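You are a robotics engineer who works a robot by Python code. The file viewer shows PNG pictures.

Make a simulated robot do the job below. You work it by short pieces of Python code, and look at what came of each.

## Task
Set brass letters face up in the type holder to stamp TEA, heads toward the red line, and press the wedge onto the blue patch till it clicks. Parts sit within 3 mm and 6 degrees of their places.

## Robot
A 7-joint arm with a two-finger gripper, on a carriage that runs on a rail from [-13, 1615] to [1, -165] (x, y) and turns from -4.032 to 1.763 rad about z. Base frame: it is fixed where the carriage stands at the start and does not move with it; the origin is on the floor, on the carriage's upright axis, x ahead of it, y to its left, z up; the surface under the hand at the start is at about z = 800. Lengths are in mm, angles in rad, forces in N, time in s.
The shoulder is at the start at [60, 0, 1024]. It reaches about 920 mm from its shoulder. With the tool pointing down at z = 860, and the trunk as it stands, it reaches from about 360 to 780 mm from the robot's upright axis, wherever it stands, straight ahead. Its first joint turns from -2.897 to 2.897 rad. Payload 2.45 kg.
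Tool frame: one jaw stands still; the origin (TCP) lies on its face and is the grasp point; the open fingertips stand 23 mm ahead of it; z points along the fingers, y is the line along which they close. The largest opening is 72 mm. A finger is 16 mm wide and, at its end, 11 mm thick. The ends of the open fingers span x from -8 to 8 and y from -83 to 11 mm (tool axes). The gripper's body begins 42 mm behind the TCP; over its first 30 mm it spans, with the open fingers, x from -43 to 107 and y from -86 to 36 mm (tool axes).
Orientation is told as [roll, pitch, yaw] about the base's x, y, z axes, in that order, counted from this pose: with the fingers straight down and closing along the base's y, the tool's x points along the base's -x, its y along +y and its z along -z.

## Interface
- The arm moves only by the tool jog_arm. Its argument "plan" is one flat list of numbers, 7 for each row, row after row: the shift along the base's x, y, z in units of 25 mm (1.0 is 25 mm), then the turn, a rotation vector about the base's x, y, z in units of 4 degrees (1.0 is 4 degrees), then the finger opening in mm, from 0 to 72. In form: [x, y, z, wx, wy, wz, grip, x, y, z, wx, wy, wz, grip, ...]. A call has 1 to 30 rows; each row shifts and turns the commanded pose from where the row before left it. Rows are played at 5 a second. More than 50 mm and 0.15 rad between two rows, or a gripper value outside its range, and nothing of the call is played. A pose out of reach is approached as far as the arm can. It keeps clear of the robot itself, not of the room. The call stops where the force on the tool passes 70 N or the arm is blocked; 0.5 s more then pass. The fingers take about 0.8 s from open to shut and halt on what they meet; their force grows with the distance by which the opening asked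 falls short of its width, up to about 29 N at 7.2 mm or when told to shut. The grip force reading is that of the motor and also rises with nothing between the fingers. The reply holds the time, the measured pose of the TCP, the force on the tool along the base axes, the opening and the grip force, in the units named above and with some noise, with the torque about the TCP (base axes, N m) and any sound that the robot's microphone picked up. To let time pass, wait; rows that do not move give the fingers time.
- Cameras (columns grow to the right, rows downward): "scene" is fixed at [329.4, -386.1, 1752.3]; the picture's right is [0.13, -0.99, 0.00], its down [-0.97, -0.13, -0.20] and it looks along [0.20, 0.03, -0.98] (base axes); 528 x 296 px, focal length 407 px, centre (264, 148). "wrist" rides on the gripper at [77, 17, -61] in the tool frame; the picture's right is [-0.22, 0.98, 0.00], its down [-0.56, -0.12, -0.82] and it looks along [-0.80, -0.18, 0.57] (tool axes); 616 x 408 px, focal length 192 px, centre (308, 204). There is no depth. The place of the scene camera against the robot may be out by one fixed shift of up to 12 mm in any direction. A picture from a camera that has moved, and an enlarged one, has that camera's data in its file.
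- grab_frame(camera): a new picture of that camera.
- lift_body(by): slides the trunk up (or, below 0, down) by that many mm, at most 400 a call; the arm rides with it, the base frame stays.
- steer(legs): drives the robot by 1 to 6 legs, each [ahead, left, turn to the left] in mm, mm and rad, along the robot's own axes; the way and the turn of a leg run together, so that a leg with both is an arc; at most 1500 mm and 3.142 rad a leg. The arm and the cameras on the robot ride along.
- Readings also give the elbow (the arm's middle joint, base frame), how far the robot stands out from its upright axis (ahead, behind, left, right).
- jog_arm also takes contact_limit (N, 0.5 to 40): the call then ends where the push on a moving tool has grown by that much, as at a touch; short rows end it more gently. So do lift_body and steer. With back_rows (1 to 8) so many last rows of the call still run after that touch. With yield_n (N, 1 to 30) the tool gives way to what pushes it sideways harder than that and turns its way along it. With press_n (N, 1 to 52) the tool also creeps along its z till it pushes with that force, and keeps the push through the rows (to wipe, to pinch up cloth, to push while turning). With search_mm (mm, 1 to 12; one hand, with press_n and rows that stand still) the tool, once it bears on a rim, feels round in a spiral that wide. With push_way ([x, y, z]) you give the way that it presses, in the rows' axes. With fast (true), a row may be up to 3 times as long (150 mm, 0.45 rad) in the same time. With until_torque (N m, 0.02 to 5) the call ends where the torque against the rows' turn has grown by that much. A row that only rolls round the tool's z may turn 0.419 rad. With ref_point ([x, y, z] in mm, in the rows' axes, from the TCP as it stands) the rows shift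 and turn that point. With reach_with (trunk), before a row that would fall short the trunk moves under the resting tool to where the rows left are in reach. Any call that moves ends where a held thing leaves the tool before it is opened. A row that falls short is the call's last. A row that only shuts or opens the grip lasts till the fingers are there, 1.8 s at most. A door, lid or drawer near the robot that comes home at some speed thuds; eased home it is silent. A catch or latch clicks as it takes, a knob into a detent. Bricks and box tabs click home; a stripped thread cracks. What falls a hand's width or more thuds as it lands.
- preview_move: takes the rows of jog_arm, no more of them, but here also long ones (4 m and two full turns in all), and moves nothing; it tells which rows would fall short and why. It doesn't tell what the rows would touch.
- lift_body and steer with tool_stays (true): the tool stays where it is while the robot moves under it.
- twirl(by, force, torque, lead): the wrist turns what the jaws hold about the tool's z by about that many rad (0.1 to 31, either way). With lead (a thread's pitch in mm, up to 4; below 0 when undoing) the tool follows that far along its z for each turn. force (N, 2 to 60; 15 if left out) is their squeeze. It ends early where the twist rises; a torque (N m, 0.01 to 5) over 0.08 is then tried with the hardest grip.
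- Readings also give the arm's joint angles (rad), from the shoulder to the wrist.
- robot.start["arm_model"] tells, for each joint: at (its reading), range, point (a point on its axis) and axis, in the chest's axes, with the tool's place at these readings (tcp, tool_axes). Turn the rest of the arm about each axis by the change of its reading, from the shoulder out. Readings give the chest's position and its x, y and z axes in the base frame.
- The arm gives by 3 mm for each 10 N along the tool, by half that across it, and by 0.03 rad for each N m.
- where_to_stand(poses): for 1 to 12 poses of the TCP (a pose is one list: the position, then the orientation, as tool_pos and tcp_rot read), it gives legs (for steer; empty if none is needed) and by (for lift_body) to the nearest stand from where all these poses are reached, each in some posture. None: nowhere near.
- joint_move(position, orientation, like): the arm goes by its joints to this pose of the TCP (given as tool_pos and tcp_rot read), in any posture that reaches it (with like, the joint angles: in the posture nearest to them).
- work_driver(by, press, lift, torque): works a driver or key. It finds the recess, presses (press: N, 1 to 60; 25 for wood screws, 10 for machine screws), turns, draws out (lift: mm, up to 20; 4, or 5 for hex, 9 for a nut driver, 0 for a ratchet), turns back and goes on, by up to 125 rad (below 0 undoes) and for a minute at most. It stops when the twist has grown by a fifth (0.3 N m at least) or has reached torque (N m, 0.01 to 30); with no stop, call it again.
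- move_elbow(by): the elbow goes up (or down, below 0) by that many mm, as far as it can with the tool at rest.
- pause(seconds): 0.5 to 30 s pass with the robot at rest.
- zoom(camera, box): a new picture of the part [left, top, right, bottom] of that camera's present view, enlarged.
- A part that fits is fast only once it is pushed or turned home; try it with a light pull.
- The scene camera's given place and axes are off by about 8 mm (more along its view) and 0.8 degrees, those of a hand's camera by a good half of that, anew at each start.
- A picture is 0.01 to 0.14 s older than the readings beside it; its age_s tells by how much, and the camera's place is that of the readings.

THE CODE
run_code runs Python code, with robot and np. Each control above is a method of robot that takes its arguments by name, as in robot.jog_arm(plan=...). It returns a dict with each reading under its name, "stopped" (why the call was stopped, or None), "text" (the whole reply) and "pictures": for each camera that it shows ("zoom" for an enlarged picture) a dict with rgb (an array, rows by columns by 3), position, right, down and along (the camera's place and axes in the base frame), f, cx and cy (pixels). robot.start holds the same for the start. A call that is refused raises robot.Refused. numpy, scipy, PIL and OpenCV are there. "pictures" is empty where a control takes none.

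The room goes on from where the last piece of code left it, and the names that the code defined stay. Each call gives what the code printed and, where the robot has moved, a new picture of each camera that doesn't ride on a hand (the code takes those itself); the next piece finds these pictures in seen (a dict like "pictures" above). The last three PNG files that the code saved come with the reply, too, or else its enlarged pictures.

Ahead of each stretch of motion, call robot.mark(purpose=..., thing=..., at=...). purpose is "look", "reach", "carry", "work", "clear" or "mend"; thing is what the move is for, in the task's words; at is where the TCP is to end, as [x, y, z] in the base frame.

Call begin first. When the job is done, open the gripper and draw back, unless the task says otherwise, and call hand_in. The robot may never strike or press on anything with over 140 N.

Request:
begin()

```text
The code runs in /workdir/runs/start0.
time_s: 0.0
tool_pos: [308.7, -201.1, 1096.0]
tcp_rot: [0.0, -0.001, -0.001]
ft_force: [0.7, -0.1, -0.3]
ft_torque: [-0.02, 0.04, -0.03]
grip_width: 71.8
grip_force: 0.2
joint angles: [0.595, -0.016, -0.079, 2.19, -0.309, 1.133, -0.981]
elbow: [85.3, -17.8, 1429.1]
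trunk travel left (down, up): [-507.0, 83.0]
robot x, y, heading: [0.6, 0.4, -0.002]
stands out: [375.0, 228.0, 1826.0, 376.0]
chest position: [0.0, -0.6, 1022.7]
chest axes: [[1.0, 0.0, 0.0], [0.0, 1.0, 0.0], [0.0, 0.0, 1.0]]
at 0 s; pictures: scene
```

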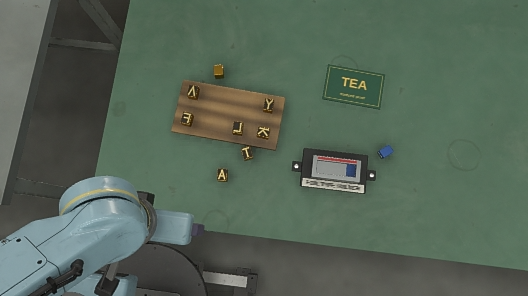

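```python
from PIL import Image
import json
print(robot.start.keys())
print(robot.start['text'])
print(robot.start['arm_model'])
def save(p,name,s=1):
    im=Image.fromarray(np.asarray(p['rgb']).astype(np.uint8))
    if s!=1: im=im.resize((int(im.width*s),int(im.height*s)),Image.LANCZOS)
    im.save(name)
def info(p): return {k:v for k,v in p.items() if k!='rgb'}
z1=robot.zoom(camera='scene',box=[160,55,300,195])['pictures']['zoom']
z2=robot.zoom(camera='scene',box=[285,130,405,205])['pictures']['zoom']
w=robot.grab_frame(camera='wrist')['pictures']['wrist']
print(z1['rgb'].shape,info(z1),info(w))
save(z1,'a.png');save(z2,'b.png');save(w,'c.png')
```

```text
dict_keys(['stopped', 'text', 'time_s', 'tool_pos', 'tcp_rot', 'ft_force', 'ft_torque', 'grip_width', 'grip_force', 'joint angles', 'elbow', 'trunk travel left (down, up)', 'robot x, y, heading', 'stands out', 'chest position', 'chest axes', 'pictures', 'arm_model'])
time_s: 0.0
tool_pos: [308.7, -201.1, 1096.0]
tcp_rot: [0.0, -0.001, -0.001]
ft_force: [0.7, -0.1, -0.3]
ft_torque: [-0.02, 0.04, -0.03]
grip_width: 71.8
grip_force: 0.2
joint angles: [0.595, -0.016, -0.079, 2.19, -0.309, 1.133, -0.981]
elbow: [85.3, -17.8, 1429.1]
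trunk travel left (down, up): [-507.0, 83.0]
robot x, y, heading: [0.6, 0.4, -0.002]
stands out: [375.0, 228.0, 1826.0, 376.0]
chest position: [0.0, -0.6, 1022.7]
chest axes: [[1.0, 0.0, 0.0], [0.0, 1.0, 0.0], [0.0, 0.0, 1.0]]
{'at': [0.59551, -0.01518, -0.07871, 2.19004, -0.30962, 1.13307, -0.98122], 'range': [[-2.86234, 2.86234], [-1.46608, 2.05949], [-2.56563, 2.56563], [0.03491, 2.56563], [-2.86234, 2.86234], [-2.86234, 2.86234], [-3.00197, 3.00197]], 'point': [[60.0, 0.0, -168.4], [60.0, 0.0, 0.0], [58.5, 1.0, 121.7], [84.8, -20.4, 406.4], [168.5, -87.3, 379.0], [310.3, -200.4, 253.8], [310.3, -200.4, 183.8]], 'axis': [[0.0, 0.0, -1.0], [0.5609, 0.8279, 0.0], [-0.0126, 0.0085, 0.9999], [0.6242, 0.7812, 0.0012], [0.6434, -0.5132, -0.568], [0.7197, 0.4814, -0.5003], [-0.0001, -0.0001, -1.0]], 'slides': [False, False, False, False, False, False, False], 'tcp': [310.3, -200.4, 72.2], 'tool_axes': [[-1.0, 0.0, 0.0001], [0.0, 1.0, -0.0001], [-0.0001, -0.0001, -1.0]]}
(296, 528, 3) {'position': array([ 329.4, -386.1, 1752.3]), 'right': array([ 0.1335, -0.991 ,  0.    ]), 'down': array([-0.9716, -0.1309, -0.1973]), 'along': array([ 0.1955,  0.0263, -0.9803]), 'f': 859.7, 'cx': 335.9, 'cy': 196.6, 'age_s': 0.067} {'position': array([ 232.9, -184.1, 1158.2]), 'right': array([ 0.218 ,  0.9759, -0.0011]), 'down': array([ 0.5581, -0.1238,  0.8205]), 'along': array([ 0.8006, -0.1795, -0.5717]), 'f': 192.3, 'cx': 308.0, 'cy': 204.0, 'age_s': 0.046}
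at 0 s; pictures: a.png, b.png, c.png
```

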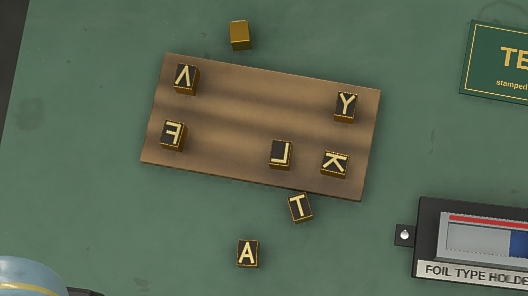

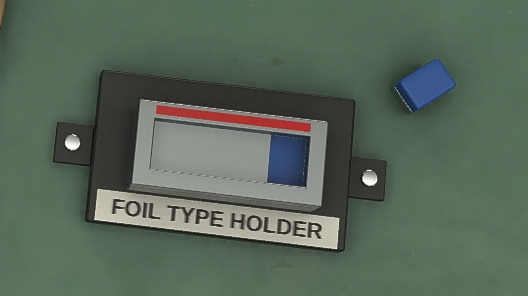

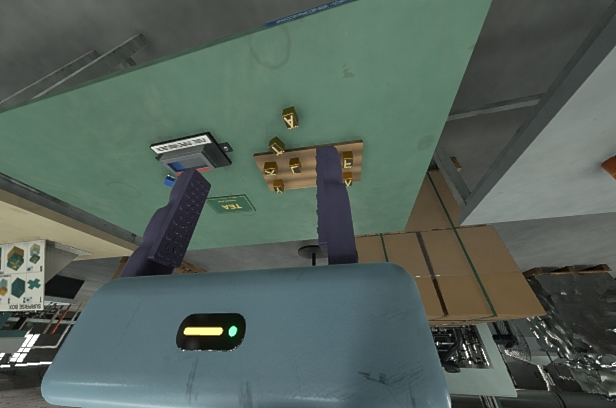

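```python
def zoom(cam,box):
    return robot.zoom(camera=cam,box=box)['pictures']['zoom']
def zc(u,v,w=44,cam='scene'):
    h=w*296/528 if cam=='scene' else w*408/616
    return zoom(cam,[u-w/2,v-h/2,u+w/2,v+h/2])
pts={'blank':(219,71),'V':(193,92),'F':(187,119),'Y':(269,104),'L':(238,128),'K':(263,132),'T':(247,153),'A':(223,175),'wedge':(386,152)}
Z={k:zc(*v) for k,v in pts.items()}
print(info(Z['T']))
ims=[Z[k]['rgb'][:,116:412] for k in pts]
M=np.vstack([np.hstack(ims[i*3:i*3+3]) for i in range(3)])
Image.fromarray(M).save('a.png')
save(zc(354,87,88),'b.png',2)
Z['holder']=zc(334,171,96)
save(Z['holder'],'c.png',2)
```

```text
{'position': array([ 329.4, -386.1, 1752.3]), 'right': array([ 0.1335, -0.991 ,  0.    ]), 'down': array([-0.9716, -0.1309, -0.1973]), 'along': array([ 0.1955,  0.0263, -0.9803]), 'f': 4879.5, 'cx': 468.0, 'cy': 88.0, 'age_s': 0.067}
at 0 s; pictures: a.png, b.png, c.png
```

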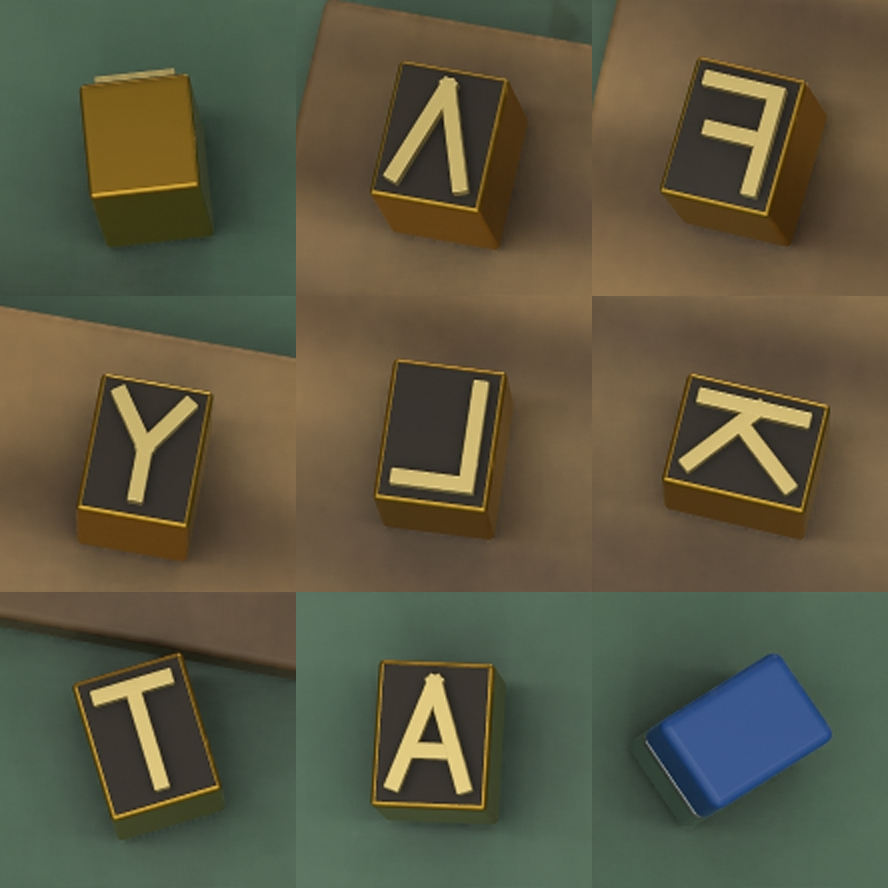

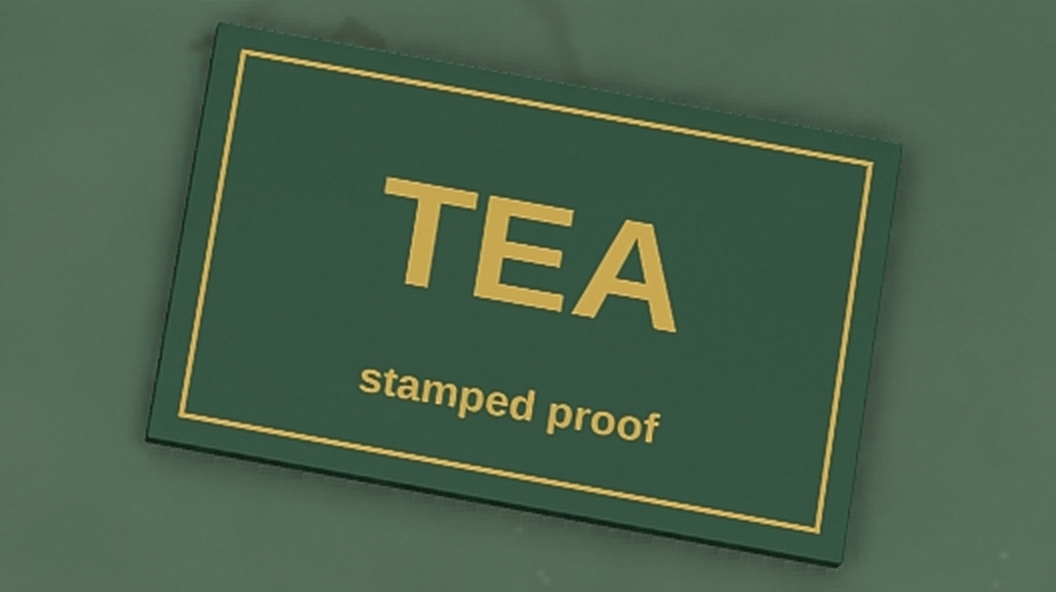

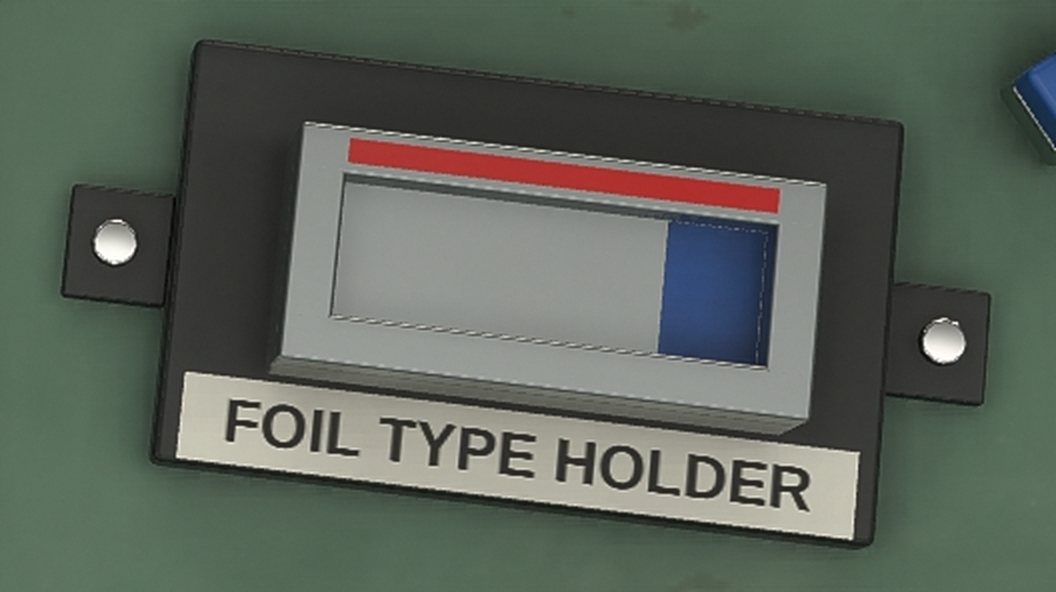

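```python
def ray(p,u,v):
    d=np.array(p['along'])+np.array(p['right'])*(u-p['cx'])/p['f']+np.array(p['down'])*(v-p['cy'])/p['f']
    return np.array(p['position'],float),d
def onz(p,u,v,z):
    o,d=ray(p,u,v); return o+d*(z-o[2])/d[2]
def proj(p,X):
    d=np.asarray(X,float)-p['position']
    a=d@p['along']
    return np.stack([p['cx']+p['f']*(d@p['right'])/a,p['cy']+p['f']*(d@p['down'])/a],-1)
np.set_printoptions(precision=2,suppress=True,linewidth=150)
keys=list(pts)
def mz(k,U,V,z):
    i=keys.index(k); return onz(Z[k],U-296*(i%3)+116,V-296*(i//3),z)
def height(k,top,bot,z0=800):
    b=mz(k,*bot,z0)
    zs=np.arange(z0,z0+60,.1)
    e=[np.linalg.norm((mz(k,*top,z)-b)[:2]) for z in zs]
    return zs[np.argmin(e)]-z0,min(e)
print(height('blank',(91,195),(108,246)),height('blank',(198,184),(214,235)))
print(height('A',(485,809),(503,823)),height('T',(113,818),(121,839)),height('V',(477,210),(497,249),806),height('F',(767,213),(791,245),806))
C={'blank':([(80,85),(188,74),(198,184),(91,195)],826),
'A':([(381,661),(494,664),(485,809),(372,804)],820),
'T':([(74,686),(181,654),(220,787),(113,818)],820),
'wedge':([(648,730),(777,652),(834,738),(705,815)],830)}
for k,(c,z) in C.items():
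    P=np.array([mz(k,*q,z) for q in c]); print(k,P.mean(0));print(P)
    for i in range(4):
        d=P[(i+1)%4]-P[i]; print('  ',np.linalg.norm(d).round(1),np.degrees(np.arctan2(d[1],d[0])).round(1))
for z in (820,830,840):
    P=np.array([onz(Z['holder'],u/2,v/2,z) for u,v in [(343,172),(779,224),(767,368),(331,316)]])
    print(z,P.mean(0));print(P)
    for i in range(4):
        d=P[(i+1)%4]-P[i]; print('  ',np.linalg.norm(d).round(1),np.degrees(np.arctan2(d[1],d[0])).round(1))
W0=w
W0a=zoom('wrist',[240,100,375,200]);W0b=zoom('wrist',[140,120,245,200])
save(W0a,'a.png',1.6);save(W0b,'b.png',1.6)
save(zc(386,152,30),'c.png',1.5)
```

```text
(np.float64(28.200000000006412), np.float64(0.12368736189932457)) (np.float64(28.300000000006435), np.float64(0.5261064341208656))
(np.float64(29.000000000006594), np.float64(1.1235239221120135)) (np.float64(25.100000000005707), np.float64(0.3908297918736094)) (np.float64(24.700000000005616), np.float64(0.011590191457223887)) (np.float64(25.60000000000582), np.float64(0.21275068014788584))
blank [ 690.32 -225.98  826.  ]
[[ 699.17 -212.48  826.  ]
 [ 704.42 -233.72  826.  ]
 [ 681.43 -239.33  826.  ]
 [ 676.25 -218.38  826.  ]]
   21.9 -76.1
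   23.7 -166.3
   21.6 103.9
   23.7 14.4
A [ 440.51 -273.53  820.  ]
[[ 453.24 -261.4   820.  ]
 [ 455.57 -283.1   820.  ]
 [ 427.58 -285.63  820.  ]
 [ 425.64 -264.    820.  ]]
   21.8 -83.9
   28.1 -174.8
   21.7 95.1
   27.7 5.4
T [ 498.98 -323.06  820.  ]
[[ 506.91 -307.56  820.  ]
 [ 516.   -327.33  820.  ]
 [ 490.92 -338.53  820.  ]
 [ 482.11 -318.83  820.  ]]
   21.8 -65.3
   27.5 -155.9
   21.6 114.1
   27.2 24.4
wedge [ 542.88 -641.91  830.  ]
[[ 541.2  -624.1   830.  ]
 [ 559.84 -647.59  830.  ]
 [ 544.41 -659.7   830.  ]
 [ 526.08 -636.24  830.  ]]
   30.0 -51.6
   19.6 -141.9
   29.8 128.0
   19.4 38.8
820 [ 489.47 -533.78  820.  ]
[[ 504.27 -487.36  820.  ]
 [ 505.48 -579.69  820.  ]
 [ 474.7  -579.91  820.  ]
 [ 473.42 -488.17  820.  ]]
   92.3 -89.2
   30.8 -179.6
   91.7 90.8
   30.9 1.5
830 [ 487.75 -532.2   830.  ]
[[ 502.39 -486.27  830.  ]
 [ 503.59 -577.61  830.  ]
 [ 473.14 -577.83  830.  ]
 [ 471.88 -487.08  830.  ]]
   91.3 -89.2
   30.5 -179.6
   90.8 90.8
   30.5 1.5
840 [ 486.04 -530.61  840.  ]
[[ 500.52 -485.19  840.  ]
 [ 501.71 -575.53  840.  ]
 [ 471.59 -575.75  840.  ]
 [ 470.34 -485.98  840.  ]]
   90.4 -89.2
   30.1 -179.6
   89.8 90.8
   30.2 1.5
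at 0 s; pictures: a.png, b.png, c.png
```

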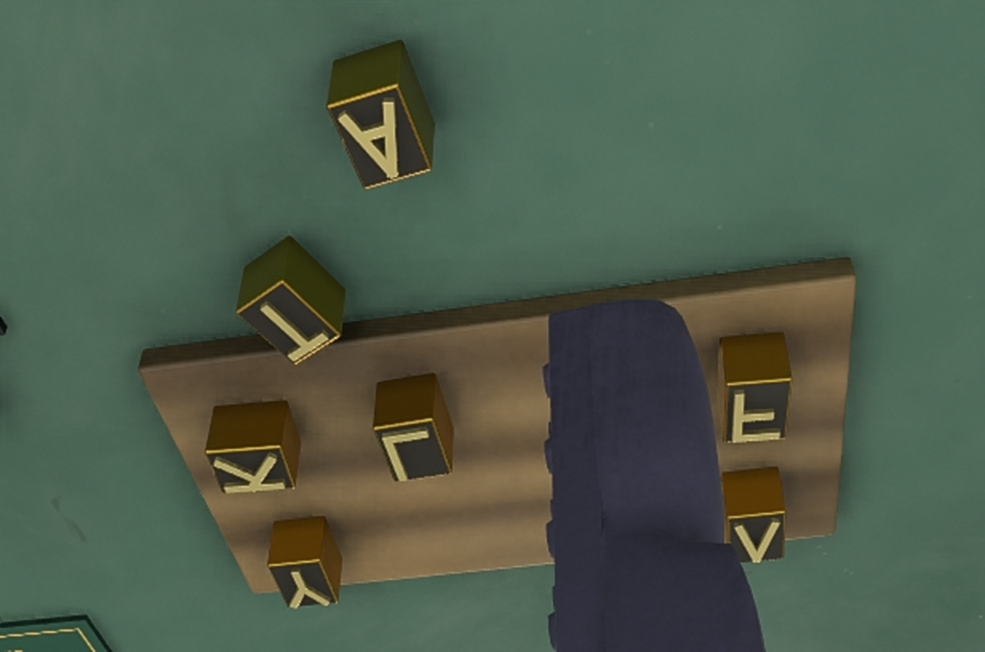

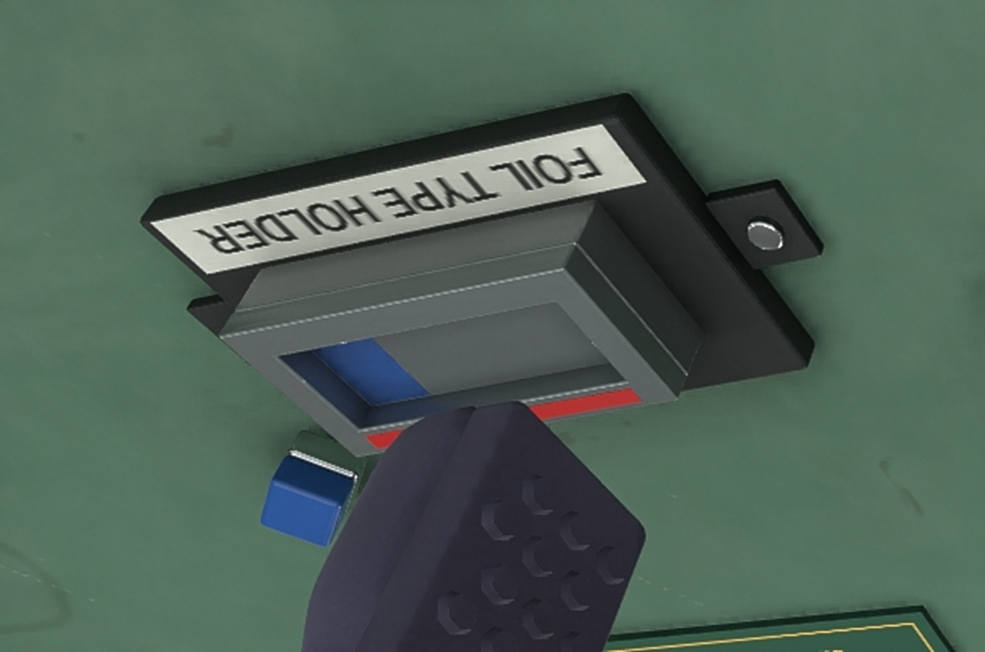

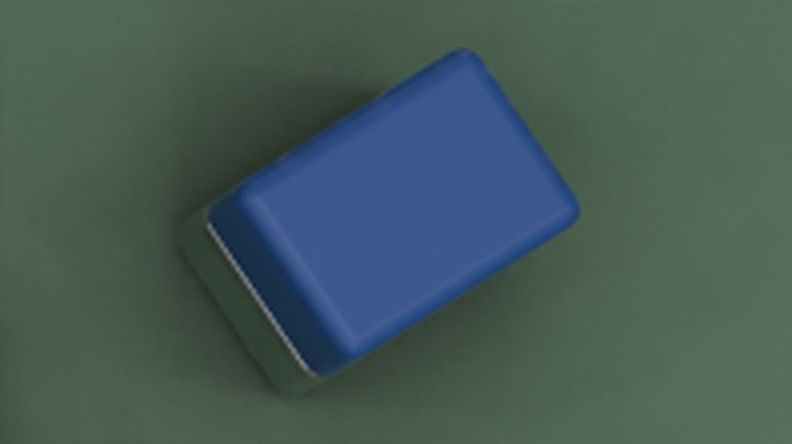

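```python
from scipy.spatial.transform import Rotation as Rot
from scipy.optimize import least_squares
def tri(obs):
    A=np.zeros((3,3));b=np.zeros(3);L=[]
    for p,u,v in obs:
        o,d=ray(p,u,v);d=d/np.linalg.norm(d);Mx=np.eye(3)-np.outer(d,d);A+=Mx;b+=Mx@o;L.append((Mx,o))
    X=np.linalg.solve(A,b);return X,[round(float(np.linalg.norm(Mx@(X-o))),2) for Mx,o in L]
def mo(k,U,V):
    i=keys.index(k); return (Z[k],U-296*(i%3)+116,V-296*(i//3))
H=Z['holder']
for n,a,b in [('A fl',mo('A',372,804),(W0a,398/1.6,85/1.6)),('A fr',mo('A',485,809),(W0a,328/1.6,107/1.6)),('A fr bot',mo('A',503,823),(W0a,333/1.6,61/1.6)),
 ('T fl',mo('T',113,818),(W0a,283/1.6,281/1.6)),('T fl bot',mo('T',121,839),(W0a,290/1.6,236/1.6)),
 ('pocket nl',(H,331/2,316/2),(W0b,556/1.6,302/1.6)),('pocket nr',(H,767/2,368/2),(W0b,278/1.6,356/1.6)),('pocket fr',(H,779/2,224/2),(W0b,359/1.6,430/1.6)),
 ('floor fr',(H,767/2,233/2),(W0b,371/1.6,406/1.6)),('floor blue',(H,668/2,221/2),(W0b,430/1.6,396/1.6)),
 ('label nl',(H,177/2,457/2),(W0b,603/1.6,124/1.6)),('label nr',(H,854/2,540/2),(W0b,150/1.6,223/1.6)),('screw',(H,115/2,241/2),(W0b,765/1.6,235/1.6))]:
    print(n,*tri([a,b]))
AM=robot.start['arm_model']
q0=np.array(AM['at']);QP=np.array(AM['point']);QA=np.array(AM['axis']);QA/=np.linalg.norm(QA,axis=1)[:,None];QR=np.array(AM['range'])
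def fk(q,chest=np.array([0,-.6,1022.7])):
    R=np.eye(3);t=np.zeros(3);P=[]
    for i in range(7):
        P.append(R@QP[i]+t+chest)
        Ri=Rot.from_rotvec(QA[i]*(q[i]-q0[i])).as_matrix()
        t=R@(QP[i]-Ri@QP[i])+t;R=R@Ri
    return R@np.array(AM['tcp'])+t+chest,R@np.array(AM['tool_axes']).T,np.array(P)
for e in (0.035,0.2,0.3,0.4,0.5,0.6,0.8):
    q=q0.copy();q[3]=e;_,_,P=fk(q);print(e,np.linalg.norm(P[5]-P[1]))
zb=zc(218,68,20);save(zb,'a.png',2)
save(robot.grab_frame(camera='scene')['pictures']['scene'],'b.png',2)
save(W0,'c.png',2)
```

```text
A fl [ 429.01 -259.7   794.42] [1.19, 1.19]
A fr [ 430.83 -282.22  795.15] [0.96, 0.96]
A fr bot [ 431.53 -283.17  767.31] [1.09, 1.09]
T fl [ 486.02 -316.78  798.76] [0.67, 0.67]
T fl bot [ 486.25 -317.04  773.2 ] [0.84, 0.84]
pocket nl [ 472.29 -489.08  819.31] [1.5, 1.5]
pocket nr [ 472.92 -581.01  819.61] [2.11, 2.11]
pocket fr [ 503.63 -580.77  820.13] [2.14, 2.14]
floor fr [ 503.16 -580.43  810.46] [2.16, 2.16]
floor blue [ 503.02 -559.17  810.8 ] [1.99, 1.99]
label nl [ 442.12 -462.92  787.86] [1.57, 1.57]
label nr [ 442.27 -608.96  790.85] [2.76, 2.76]
screw [ 488.36 -444.24  783.06] [1.16, 1.16]
0.035 731.2420590706957
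0.2 734.054603831477
0.3 733.3586554250866
0.4 730.8522589265688
0.5 726.5419123757122
0.6 720.4387982863288
0.8 702.9223147802278
at 0 s; pictures: a.png, b.png, c.png
```

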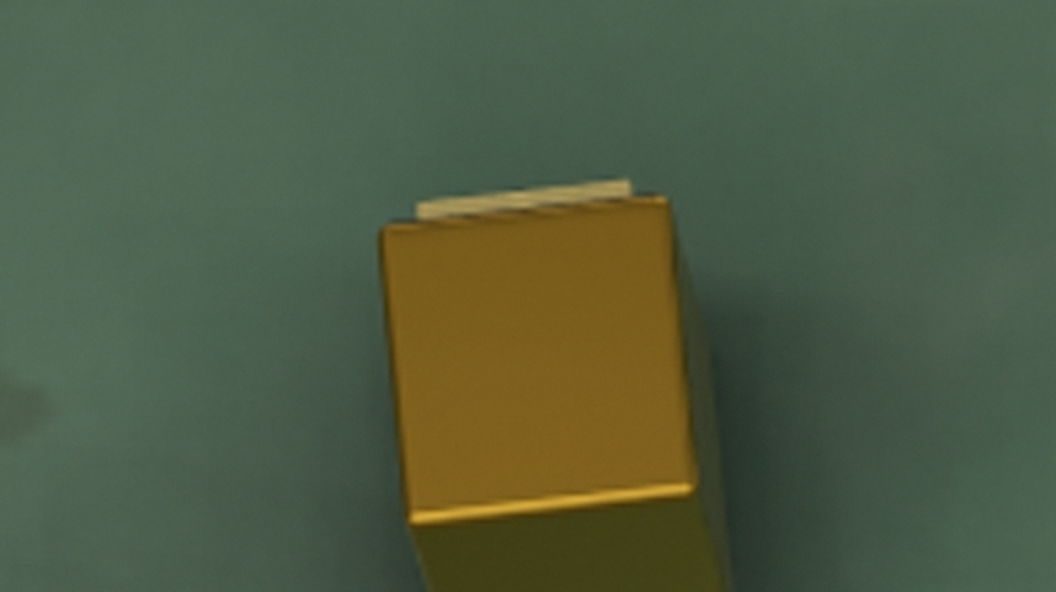

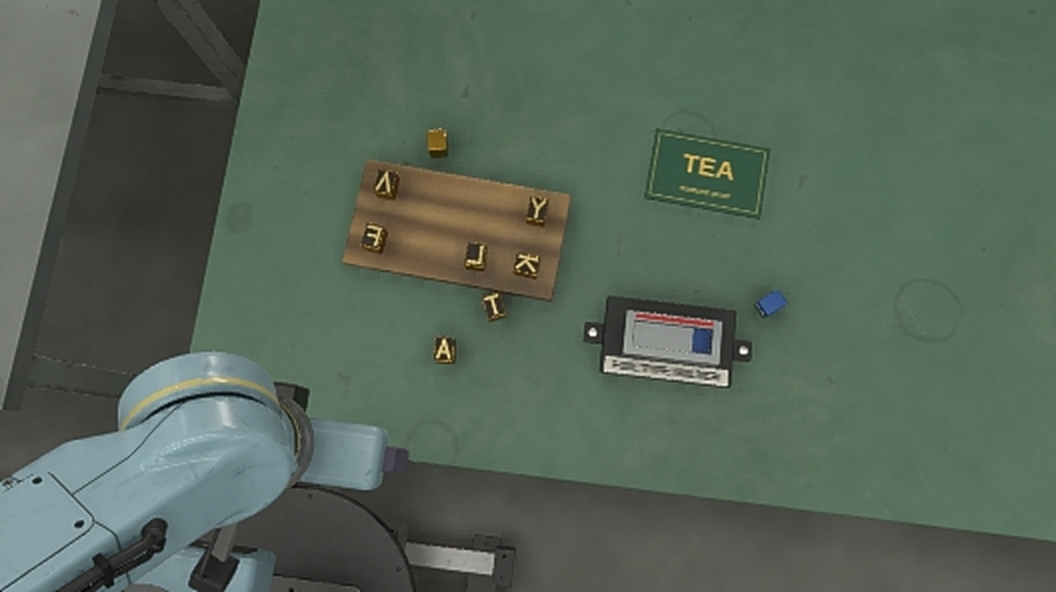

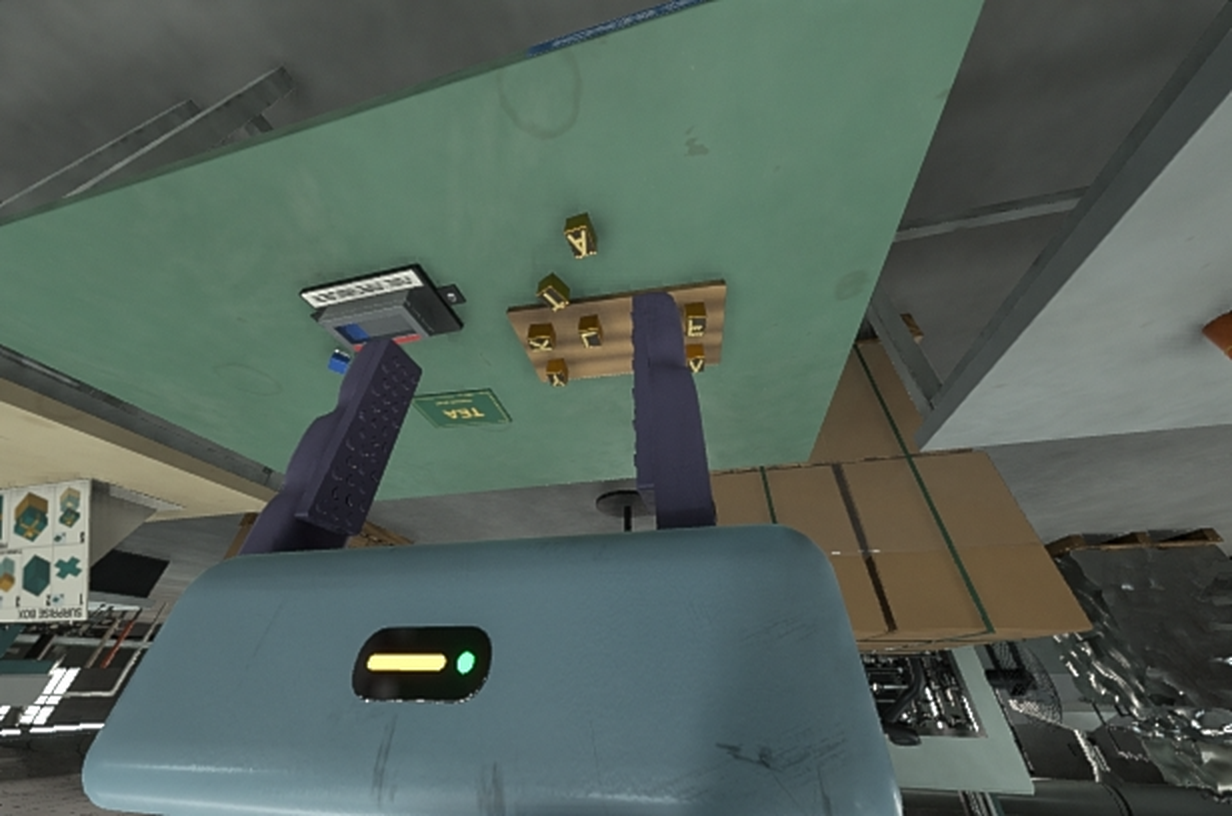

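```python
R0=np.diag([-1.,1,-1])
def Rm(rpy): return Rot.from_euler('xyz',rpy).as_matrix()@R0
def Rd(r,p,y): return Rm(np.radians([r,p,y]))
def rpy(R): return Rot.from_matrix(R@R0.T).as_euler('xyz')
Ec=np.array([700,-221,795.]);Hc=np.array([488,-525,832.])
for b in (12,15,20,25):
    R1=Rd(0,-b,194);p1=Ec-R1[:,2]*16
    R2=Rd(0,90-b,180);p2=Hc-R2[:,2]*16
    R3=Rd(0,90-b,0);p3=Hc-R3[:,2]*16
    for nm,ps in (('pick',[(p1,R1)]),('pick+place',[(p1,R1),(p2,R2)]),('pick+farplace',[(p1,R1),(p3,R3)])):
        r=robot.where_to_stand(poses=[list(map(float,np.r_[p,rpy(R)])) for p,R in ps]);print(b,nm,r['text'].replace('\n',' | '))
def ik(p,R,qi,chest=np.array([0,-.6,1022.7])):
    def f(q):
        a,B,_=fk(q,chest);return np.r_[a-p,200*Rot.from_matrix(B@R.T).as_rotvec(),0.05*(q-qi)]
    s=least_squares(f,np.clip(qi,QR[:,0]+1e-3,QR[:,1]-1e-3),bounds=(QR[:,0],QR[:,1]))
    return s.x,np.linalg.norm(s.fun[:6])
for nm,p,R in [('A',[442,-272,830],Rd(0,0,-85)),('hold',[503,-570,855],Rd(0,0,-90)),('wedge',[555,-660,840],Rd(0,0,-142)),('wedge',[535,-635,840],Rd(0,0,38))]:
    print(nm,robot.where_to_stand(poses=[list(map(float,np.r_[p,rpy(R)]))])['text'].replace('\n',' | '))
```

```text
12 pick legs: [[1.2, -141.8, 0.0]] | by: 0.0
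12 pick+place legs: [[0.6, -70.6, 0.0]] | by: 0.0
12 pick+farplace legs: None | by: None
15 pick legs: [[1.2, -141.8, 0.0]] | by: 0.0
15 pick+place legs: [[1.2, -141.8, 0.0]] | by: 0.0
15 pick+farplace legs: None | by: None
20 pick legs: None | by: None
20 pick+place legs: None | by: None
20 pick+farplace legs: None | by: None
25 pick legs: None | by: None
25 pick+place legs: None | by: None
25 pick+farplace legs: None | by: None
A legs: [] | by: 0.0
hold legs: [[1.4, -162.3, 0.0]] | by: 0.0
wedge legs: [[1.4, -162.3, 0.0], [0.0, 0.0, -0.262]] | by: 0.0
wedge legs: [[1.4, -162.3, 0.0]] | by: 0.0
at 0 s; pictures: scene
```

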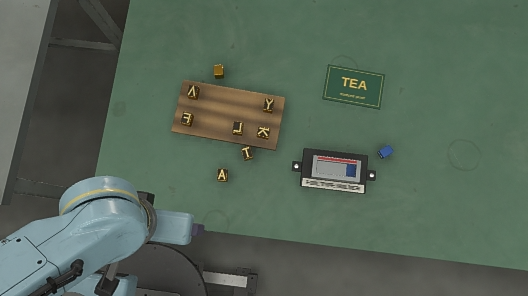

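```python
import cv2,time
def campose(n=25):
    ps=[robot.grab_frame(camera='wrist') for _ in range(n)]
    pos=np.array([p['pictures']['wrist']['position'] for p in ps])
    Rs=[np.array([p['pictures']['wrist'][k] for k in('right','down','along')]).T for p in ps]
    Rr=Rot.from_matrix(Rs);m=Rr.mean()
    return pos.mean(0),m.as_matrix(),pos.std(0),(Rr*m.inv()).as_rotvec().std(0),ps[-1]
t=time.time();c=campose(12);print(time.time()-t,c[0],c[2],c[3]*1000);print(c[4]['text'],c[4].keys())
CAM={0:(c[0],c[1])}
# finger close-ups and object close-ups from the start pose, for calibration
V={0:{'A':zc(290,125,103,'wrist'),'H':zc(192,160,103,'wrist'),'B':zc(300,170,110,'wrist'),'ff':zc(335,205,190,'wrist'),'fm':zc(170,225,190,'wrist')}}
robot.mark(purpose='reach',thing='brass letter E',at=[310,-361,1096])
r=robot.steer(legs=[[1.3,-160,0]]);print(r['text'])
w=robot.grab_frame(camera='wrist')['pictures']['wrist'];save(w,'a.png',2)
save(V[0]['ff'],'b.png',2);save(V[0]['fm'],'c.png',2)
```

```text
4.60586404800415 [ 232.9 -184.1 1158.2] [0. 0. 0.] [0. 0. 0.]
taken dict_keys(['stopped', 'text', 'taken', 'pictures'])
time_s: 1.6
tool_pos: [312.2, -360.6, 1095.0]
tcp_rot: [0.0, -0.001, -0.002]
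ft_force: [-0.4, 0.6, 0.9]
ft_torque: [0.02, -0.02, -0.01]
grip_width: 71.8
grip_force: 0.1
joint angles: [0.595, -0.016, -0.079, 2.19, -0.309, 1.133, -0.981]
elbow: [86.7, -178.8, 1430.5]
trunk travel left (down, up): [-507.0, 83.0]
robot x, y, heading: [4.5, -159.9, 0.002]
stands out: [375.0, 228.0, 1986.0, 286.0]
chest position: [1.6, -159.8, 1023.7]
chest axes: [[1.0, -0.0014, -0.0002], [0.0014, 1.0, 0.0], [0.0002, 0.0, 1.0]]
at 2 s; pictures: scene, a.png, b.png, c.png
```

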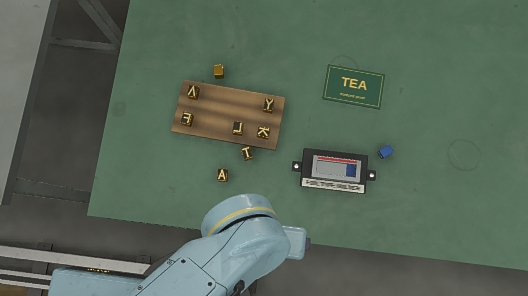

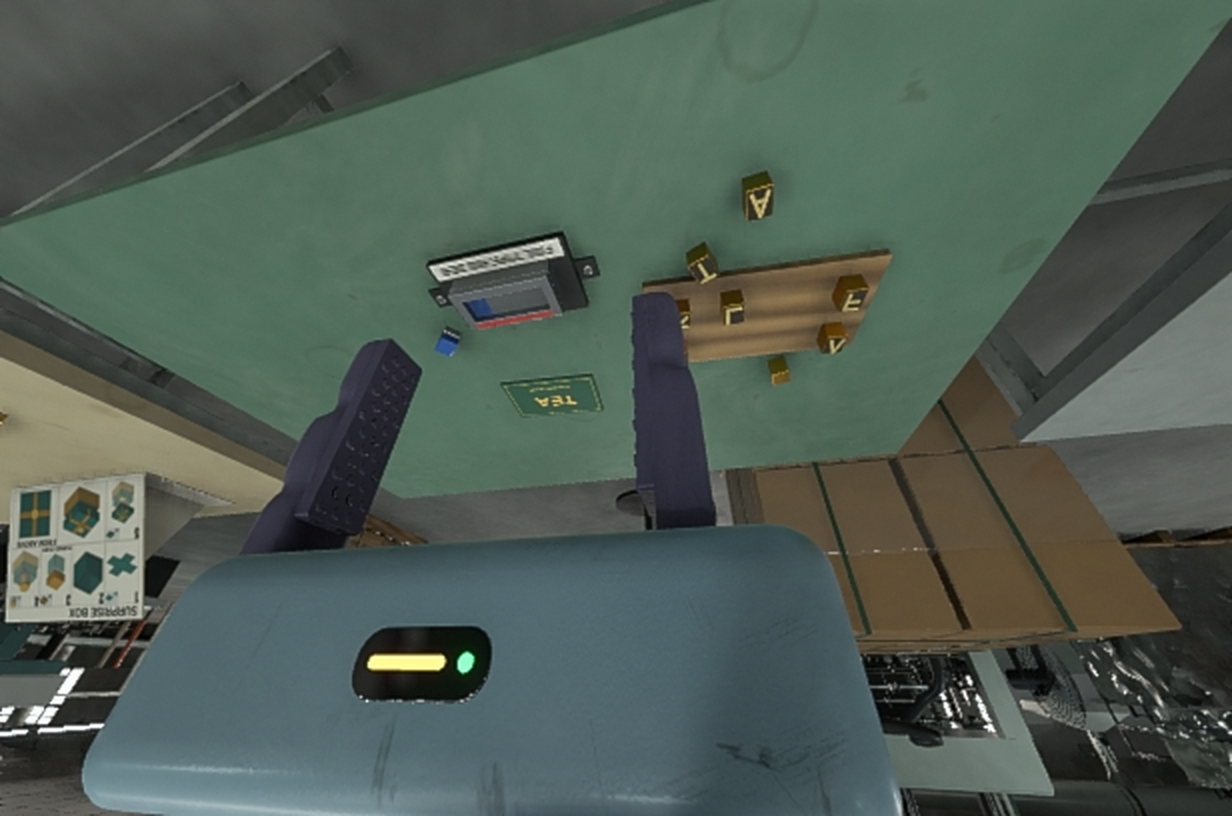

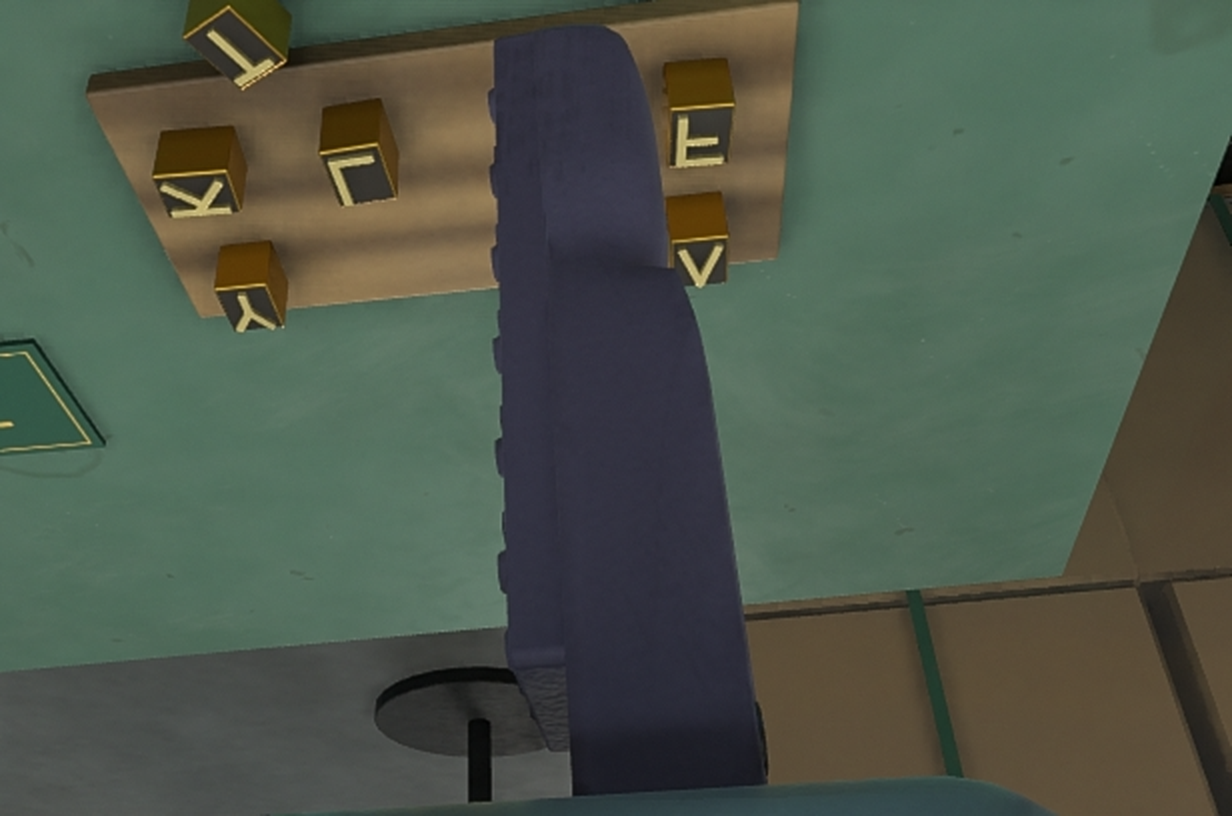

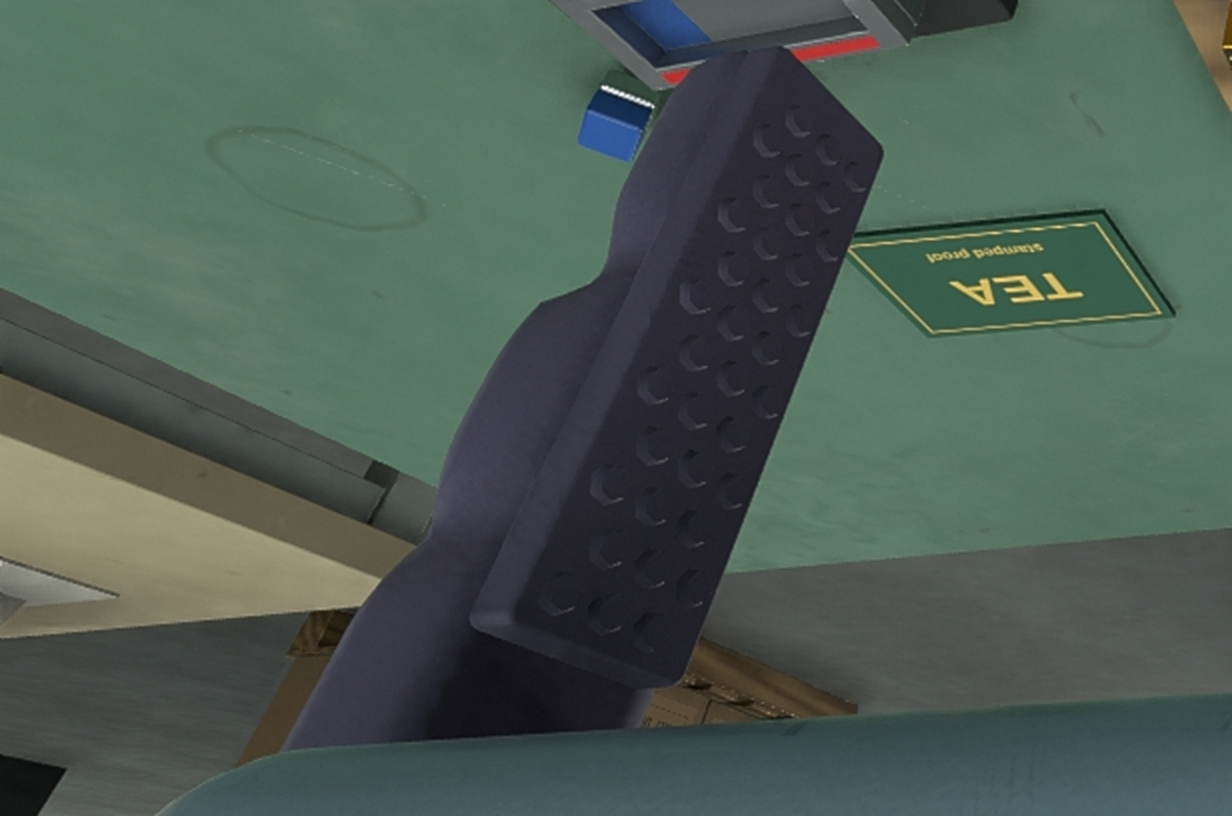

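```python
LOG=[robot.start,r]
RD={0:robot.start,1:r}
def mosaic(box=(60,40,540,290),s=6):
    # sharp stitched picture of part of the wrist view
    l,t,rr,b=box;f0=robot.grab_frame(camera='wrist')['pictures']['wrist']
    Wd,Hd=int((rr-l)*s),int((b-t)*s);out=np.zeros((Hd,Wd,3),np.uint8)
    P=dict(info(f0));P['f']=f0['f']*s;P['cx']=(f0['cx']-l)*s;P['cy']=(f0['cy']-t)*s
    tw,th=616/s,408/s
    for y in np.linspace(t,max(t,b-th),int(np.ceil((b-t-th)/(th-4)))+1):
        for x in np.linspace(l,max(l,rr-tw),int(np.ceil((rr-l-tw)/(tw-4)))+1):
            z=zoom('wrist',[float(x),float(y),float(x+tw),float(y+th)]);k=P['f']/z['f']
            Mx=np.array([[k,0,P['cx']-k*z['cx']+.5*k-.5],[0,k,P['cy']-k*z['cy']+.5*k-.5]])
            im=cv2.warpAffine(z['rgb'],Mx,(Wd,Hd),flags=cv2.INTER_CUBIC,borderMode=cv2.BORDER_REPLICATE)
            m=cv2.warpAffine(np.ones(z['rgb'].shape[:2],np.uint8),Mx,(Wd,Hd),flags=cv2.INTER_NEAREST)>0
            out[m]=im[m]
    P['rgb']=out;return P
def crop(p,u,v,w,h,s=1):
    l,t=int(u-w/2),int(v-h/2)
    im=Image.fromarray(p['rgb']).crop((l,t,l+w,t+h)).resize((int(w*s),int(h*s)),Image.BICUBIC)
    q=dict(p);q.update(rgb=np.array(im),f=p['f']*s,cx=(p['cx']-l)*s,cy=(p['cy']-t)*s);return q
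t=time.time();MV={1:mosaic((200,75,460,215))};print(time.time()-t,info(MV[1]))
save(MV[1],'a.png')
# camera in the tool frame
def tool(r): return np.array(r['tool_pos'],float),Rm(r['tcp_rot'])
def camR(p): return Rot.from_matrix(np.array([p[k] for k in('right','down','along')]).T).as_matrix()
for rr,p in((robot.start,W0),(r,MV[1])):
    tp,tR=tool(rr);print(tR.T@(p['position']-tp));print(np.round((tR.T@camR(p)).T,4).tolist())
tp,tR=tool(robot.start)
def toolcam(p):
    q=dict(p);q['position']=np.array([77.,17,-61])
    for k in('right','down','along'):q[k]=tR.T@W0[k]
    return q
def ony(p,u,v,y):
    o,d=ray(p,u,v);return o+d*(y-o[1])/d[1]
fm=toolcam(V[0]['fm']);ff=toolcam(V[0]['ff'])
for u,v in[(787,48),(884,152),(683,682),(513,615)]:print(ony(fm,u/2,v/2,-72))
print(proj(ff,[[8,0,23],[-8,0,23],[8,11,23],[8,0,0],[10,0,-25]])*2,proj(fm,[[8,-72,23],[-8,-72,23],[8,-83,23]])*2)
```

```text
6.8337695598602295 {'position': array([ 234.4, -344.5, 1157.9]), 'right': array([ 0.22,  0.98, -0.  ]), 'down': array([ 0.56, -0.12,  0.82]), 'along': array([ 0.8 , -0.18, -0.57]), 'f': 1153.8000000000002, 'cx': 648.0, 'cy': 774.0, 'age_s': 0.023}
[ 75.75  16.92 -62.28]
[[-0.2171, 0.9762, 0.0013], [-0.5591, -0.1232, -0.8199], [-0.8002, -0.1787, 0.5725]]
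[ 77.77  15.94 -62.98]
[[-0.2176, 0.976, 0.0012], [-0.5598, -0.1238, -0.8193], [-0.7996, -0.1789, 0.5733]]
[  6.37 -72.    27.48]
[ -9.28 -72.    27.07]
[ -9.21 -72.   -30.02]
[  7.1  -72.   -30.03]
[[423.31  70.85]
 [461.55 200.01]
 [551.25  48.42]
 [420.4  276.5 ]
 [408.62 563.53]] [[759.84  69.57]
 [865.47 173.68]
 [661.52  86.8 ]]
at 2 s; pictures: a.png
```

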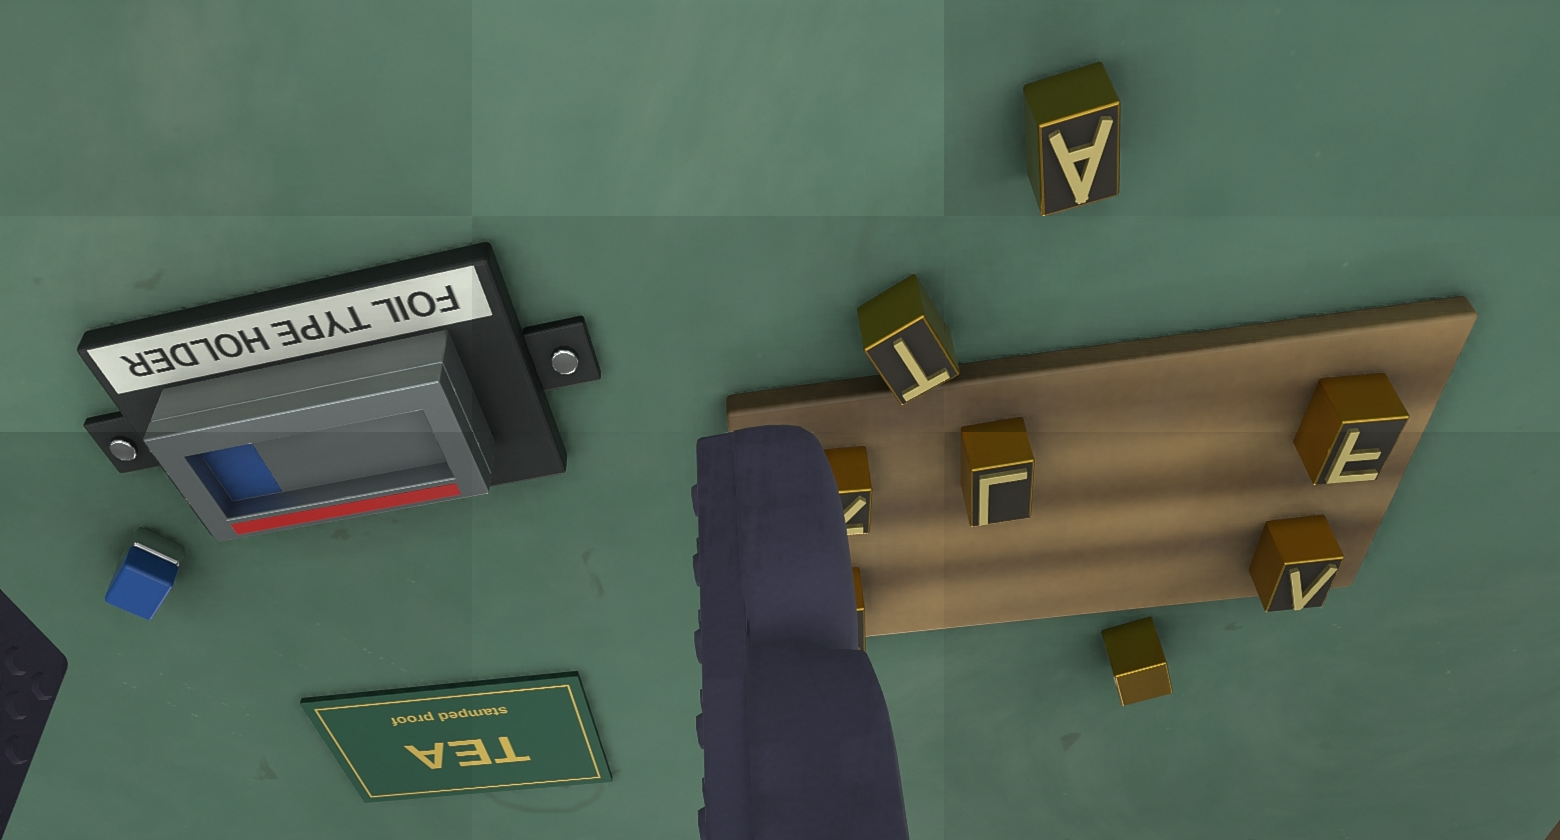

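```python
from scipy.spatial.transform import Slerp
from scipy.ndimage import gaussian_filter1d
CMD={'p':np.array([311.8,-360.6,1095.3]),'R':Rm([0,-.0005,-.0005]),'g':72.}
def rows_for(wps,g=None,step=40,ang=0.13,smooth=0.5,ease=True,gfrac=(0,1)):
    P=[CMD['p']]+[np.array(w[0],float) for w in wps];Rs=Rot.from_matrix([CMD['R']]+[w[1] for w in wps])
    st=[(w[2] if len(w)>2 else step) for w in wps]
    d=[max(np.linalg.norm(P[i+1]-P[i])/st[i],(Rs[i+1]*Rs[i].inv()).magnitude()/ang,1e-3) for i in range(len(wps))]
    S=np.r_[0,np.cumsum(d)];n=int(np.ceil(S[-1]-1e-6))
    if ease and n>=3:
        n+=1;wv=np.ones(n);wv[0]=wv[-1]=.5
    else: wv=np.ones(n)
    s=np.minimum(np.cumsum(wv)/wv.sum()*S[-1],S[-1]);sl=Slerp(S,Rs);P=np.array(P)
    out=[];pp,RR=CMD['p'],Rot.from_matrix(CMD['R']);g=CMD['g'] if g is None else g;poses=[]
    for i,x in enumerate(s):
        h=min(smooth*2,x,S[-1]-x);xs=np.clip(np.linspace(x-h,x+h,9),0,S[-1])
        p=np.array([np.interp(xs,S,P[:,k]).mean() for k in range(3)]);R=sl(xs).mean()
        gi=g if (i+1)/n>gfrac[0] else CMD['g']
        out+=list((p-pp)/25)+list(np.degrees((R*RR.inv()).as_rotvec())/4)+[gi];pp,RR=p,R;poses.append((p,R.as_matrix()))
    return [float(x) for x in out],poses,g
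def brief(r):
    tp,tR=tool(r)
    print('stop:',r['stopped'],'| t',r['time_s'],'pos',tp,'rpy',np.degrees(r['tcp_rot']),'F',r['ft_force'],'M',r['ft_torque'],'grip',r['grip_width'],r['grip_force'])
    print('   err',tp-CMD['p'],np.degrees(Rot.from_matrix(tR@CMD['R'].T).as_rotvec()),'q',r['joint angles'],'elbow',r['elbow'],'chest',r['chest position'])
    for k in r:
        if k not in robot.start: print('   ',k,r[k])
def go(wps,g=None,opts={},**kw):
    rows,poses,g=rows_for(wps,g,**kw)
    r=robot.jog_arm(plan=rows,**opts);LOG.append(r)
    CMD.update(p=poses[-1][0],R=poses[-1][1],g=g);r['cmd']=None;del r['cmd']
    brief(r)
    if r['stopped']: print(r['text']);CMD['p']=tool(r)[0]
    return r
def prev(wps,g=None,**kw):
    rows,poses,g=rows_for(wps,g,**kw);print(len(rows)//7,'rows:',robot.preview_move(plan=rows)['text'])
mid=([515,-295,1000],Rd(0,-7,-83));pre=([715,-228,905],Rd(0,-15,-166))
prev([mid,pre,([710,-230,815],Rd(0,-20,-166))])
robot.mark(purpose='reach',thing='brass letter E',at=pre[0])
r=go([mid],g=44);RD[2]=r;CM={2:dict(CMD)}
w=robot.grab_frame(camera='wrist')['pictures']['wrist'];save(w,'a.png',2)
```

```text
26 rows: every row is in reach
stop: None | t 4.7 pos [ 514.7 -295.  1000.4] rpy [  0.17  -6.99 -83.08] F [-0.5, -0.2, -0.2] M [-0.01, 0.01, 0.0] grip 43.9 0.1
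   err [-0.3  0.   0.4] [ 0.03 -0.17 -0.06] q [0.119, 0.433, -0.168, 1.906, -0.293, 0.887, 0.99] elbow [264.1, -190.3, 1376.6] chest [1.4, -160.3, 1023.7]
    joints allow a turn about the tool's z of [4.189, -4.538]
at 5 s; pictures: scene, a.png
```

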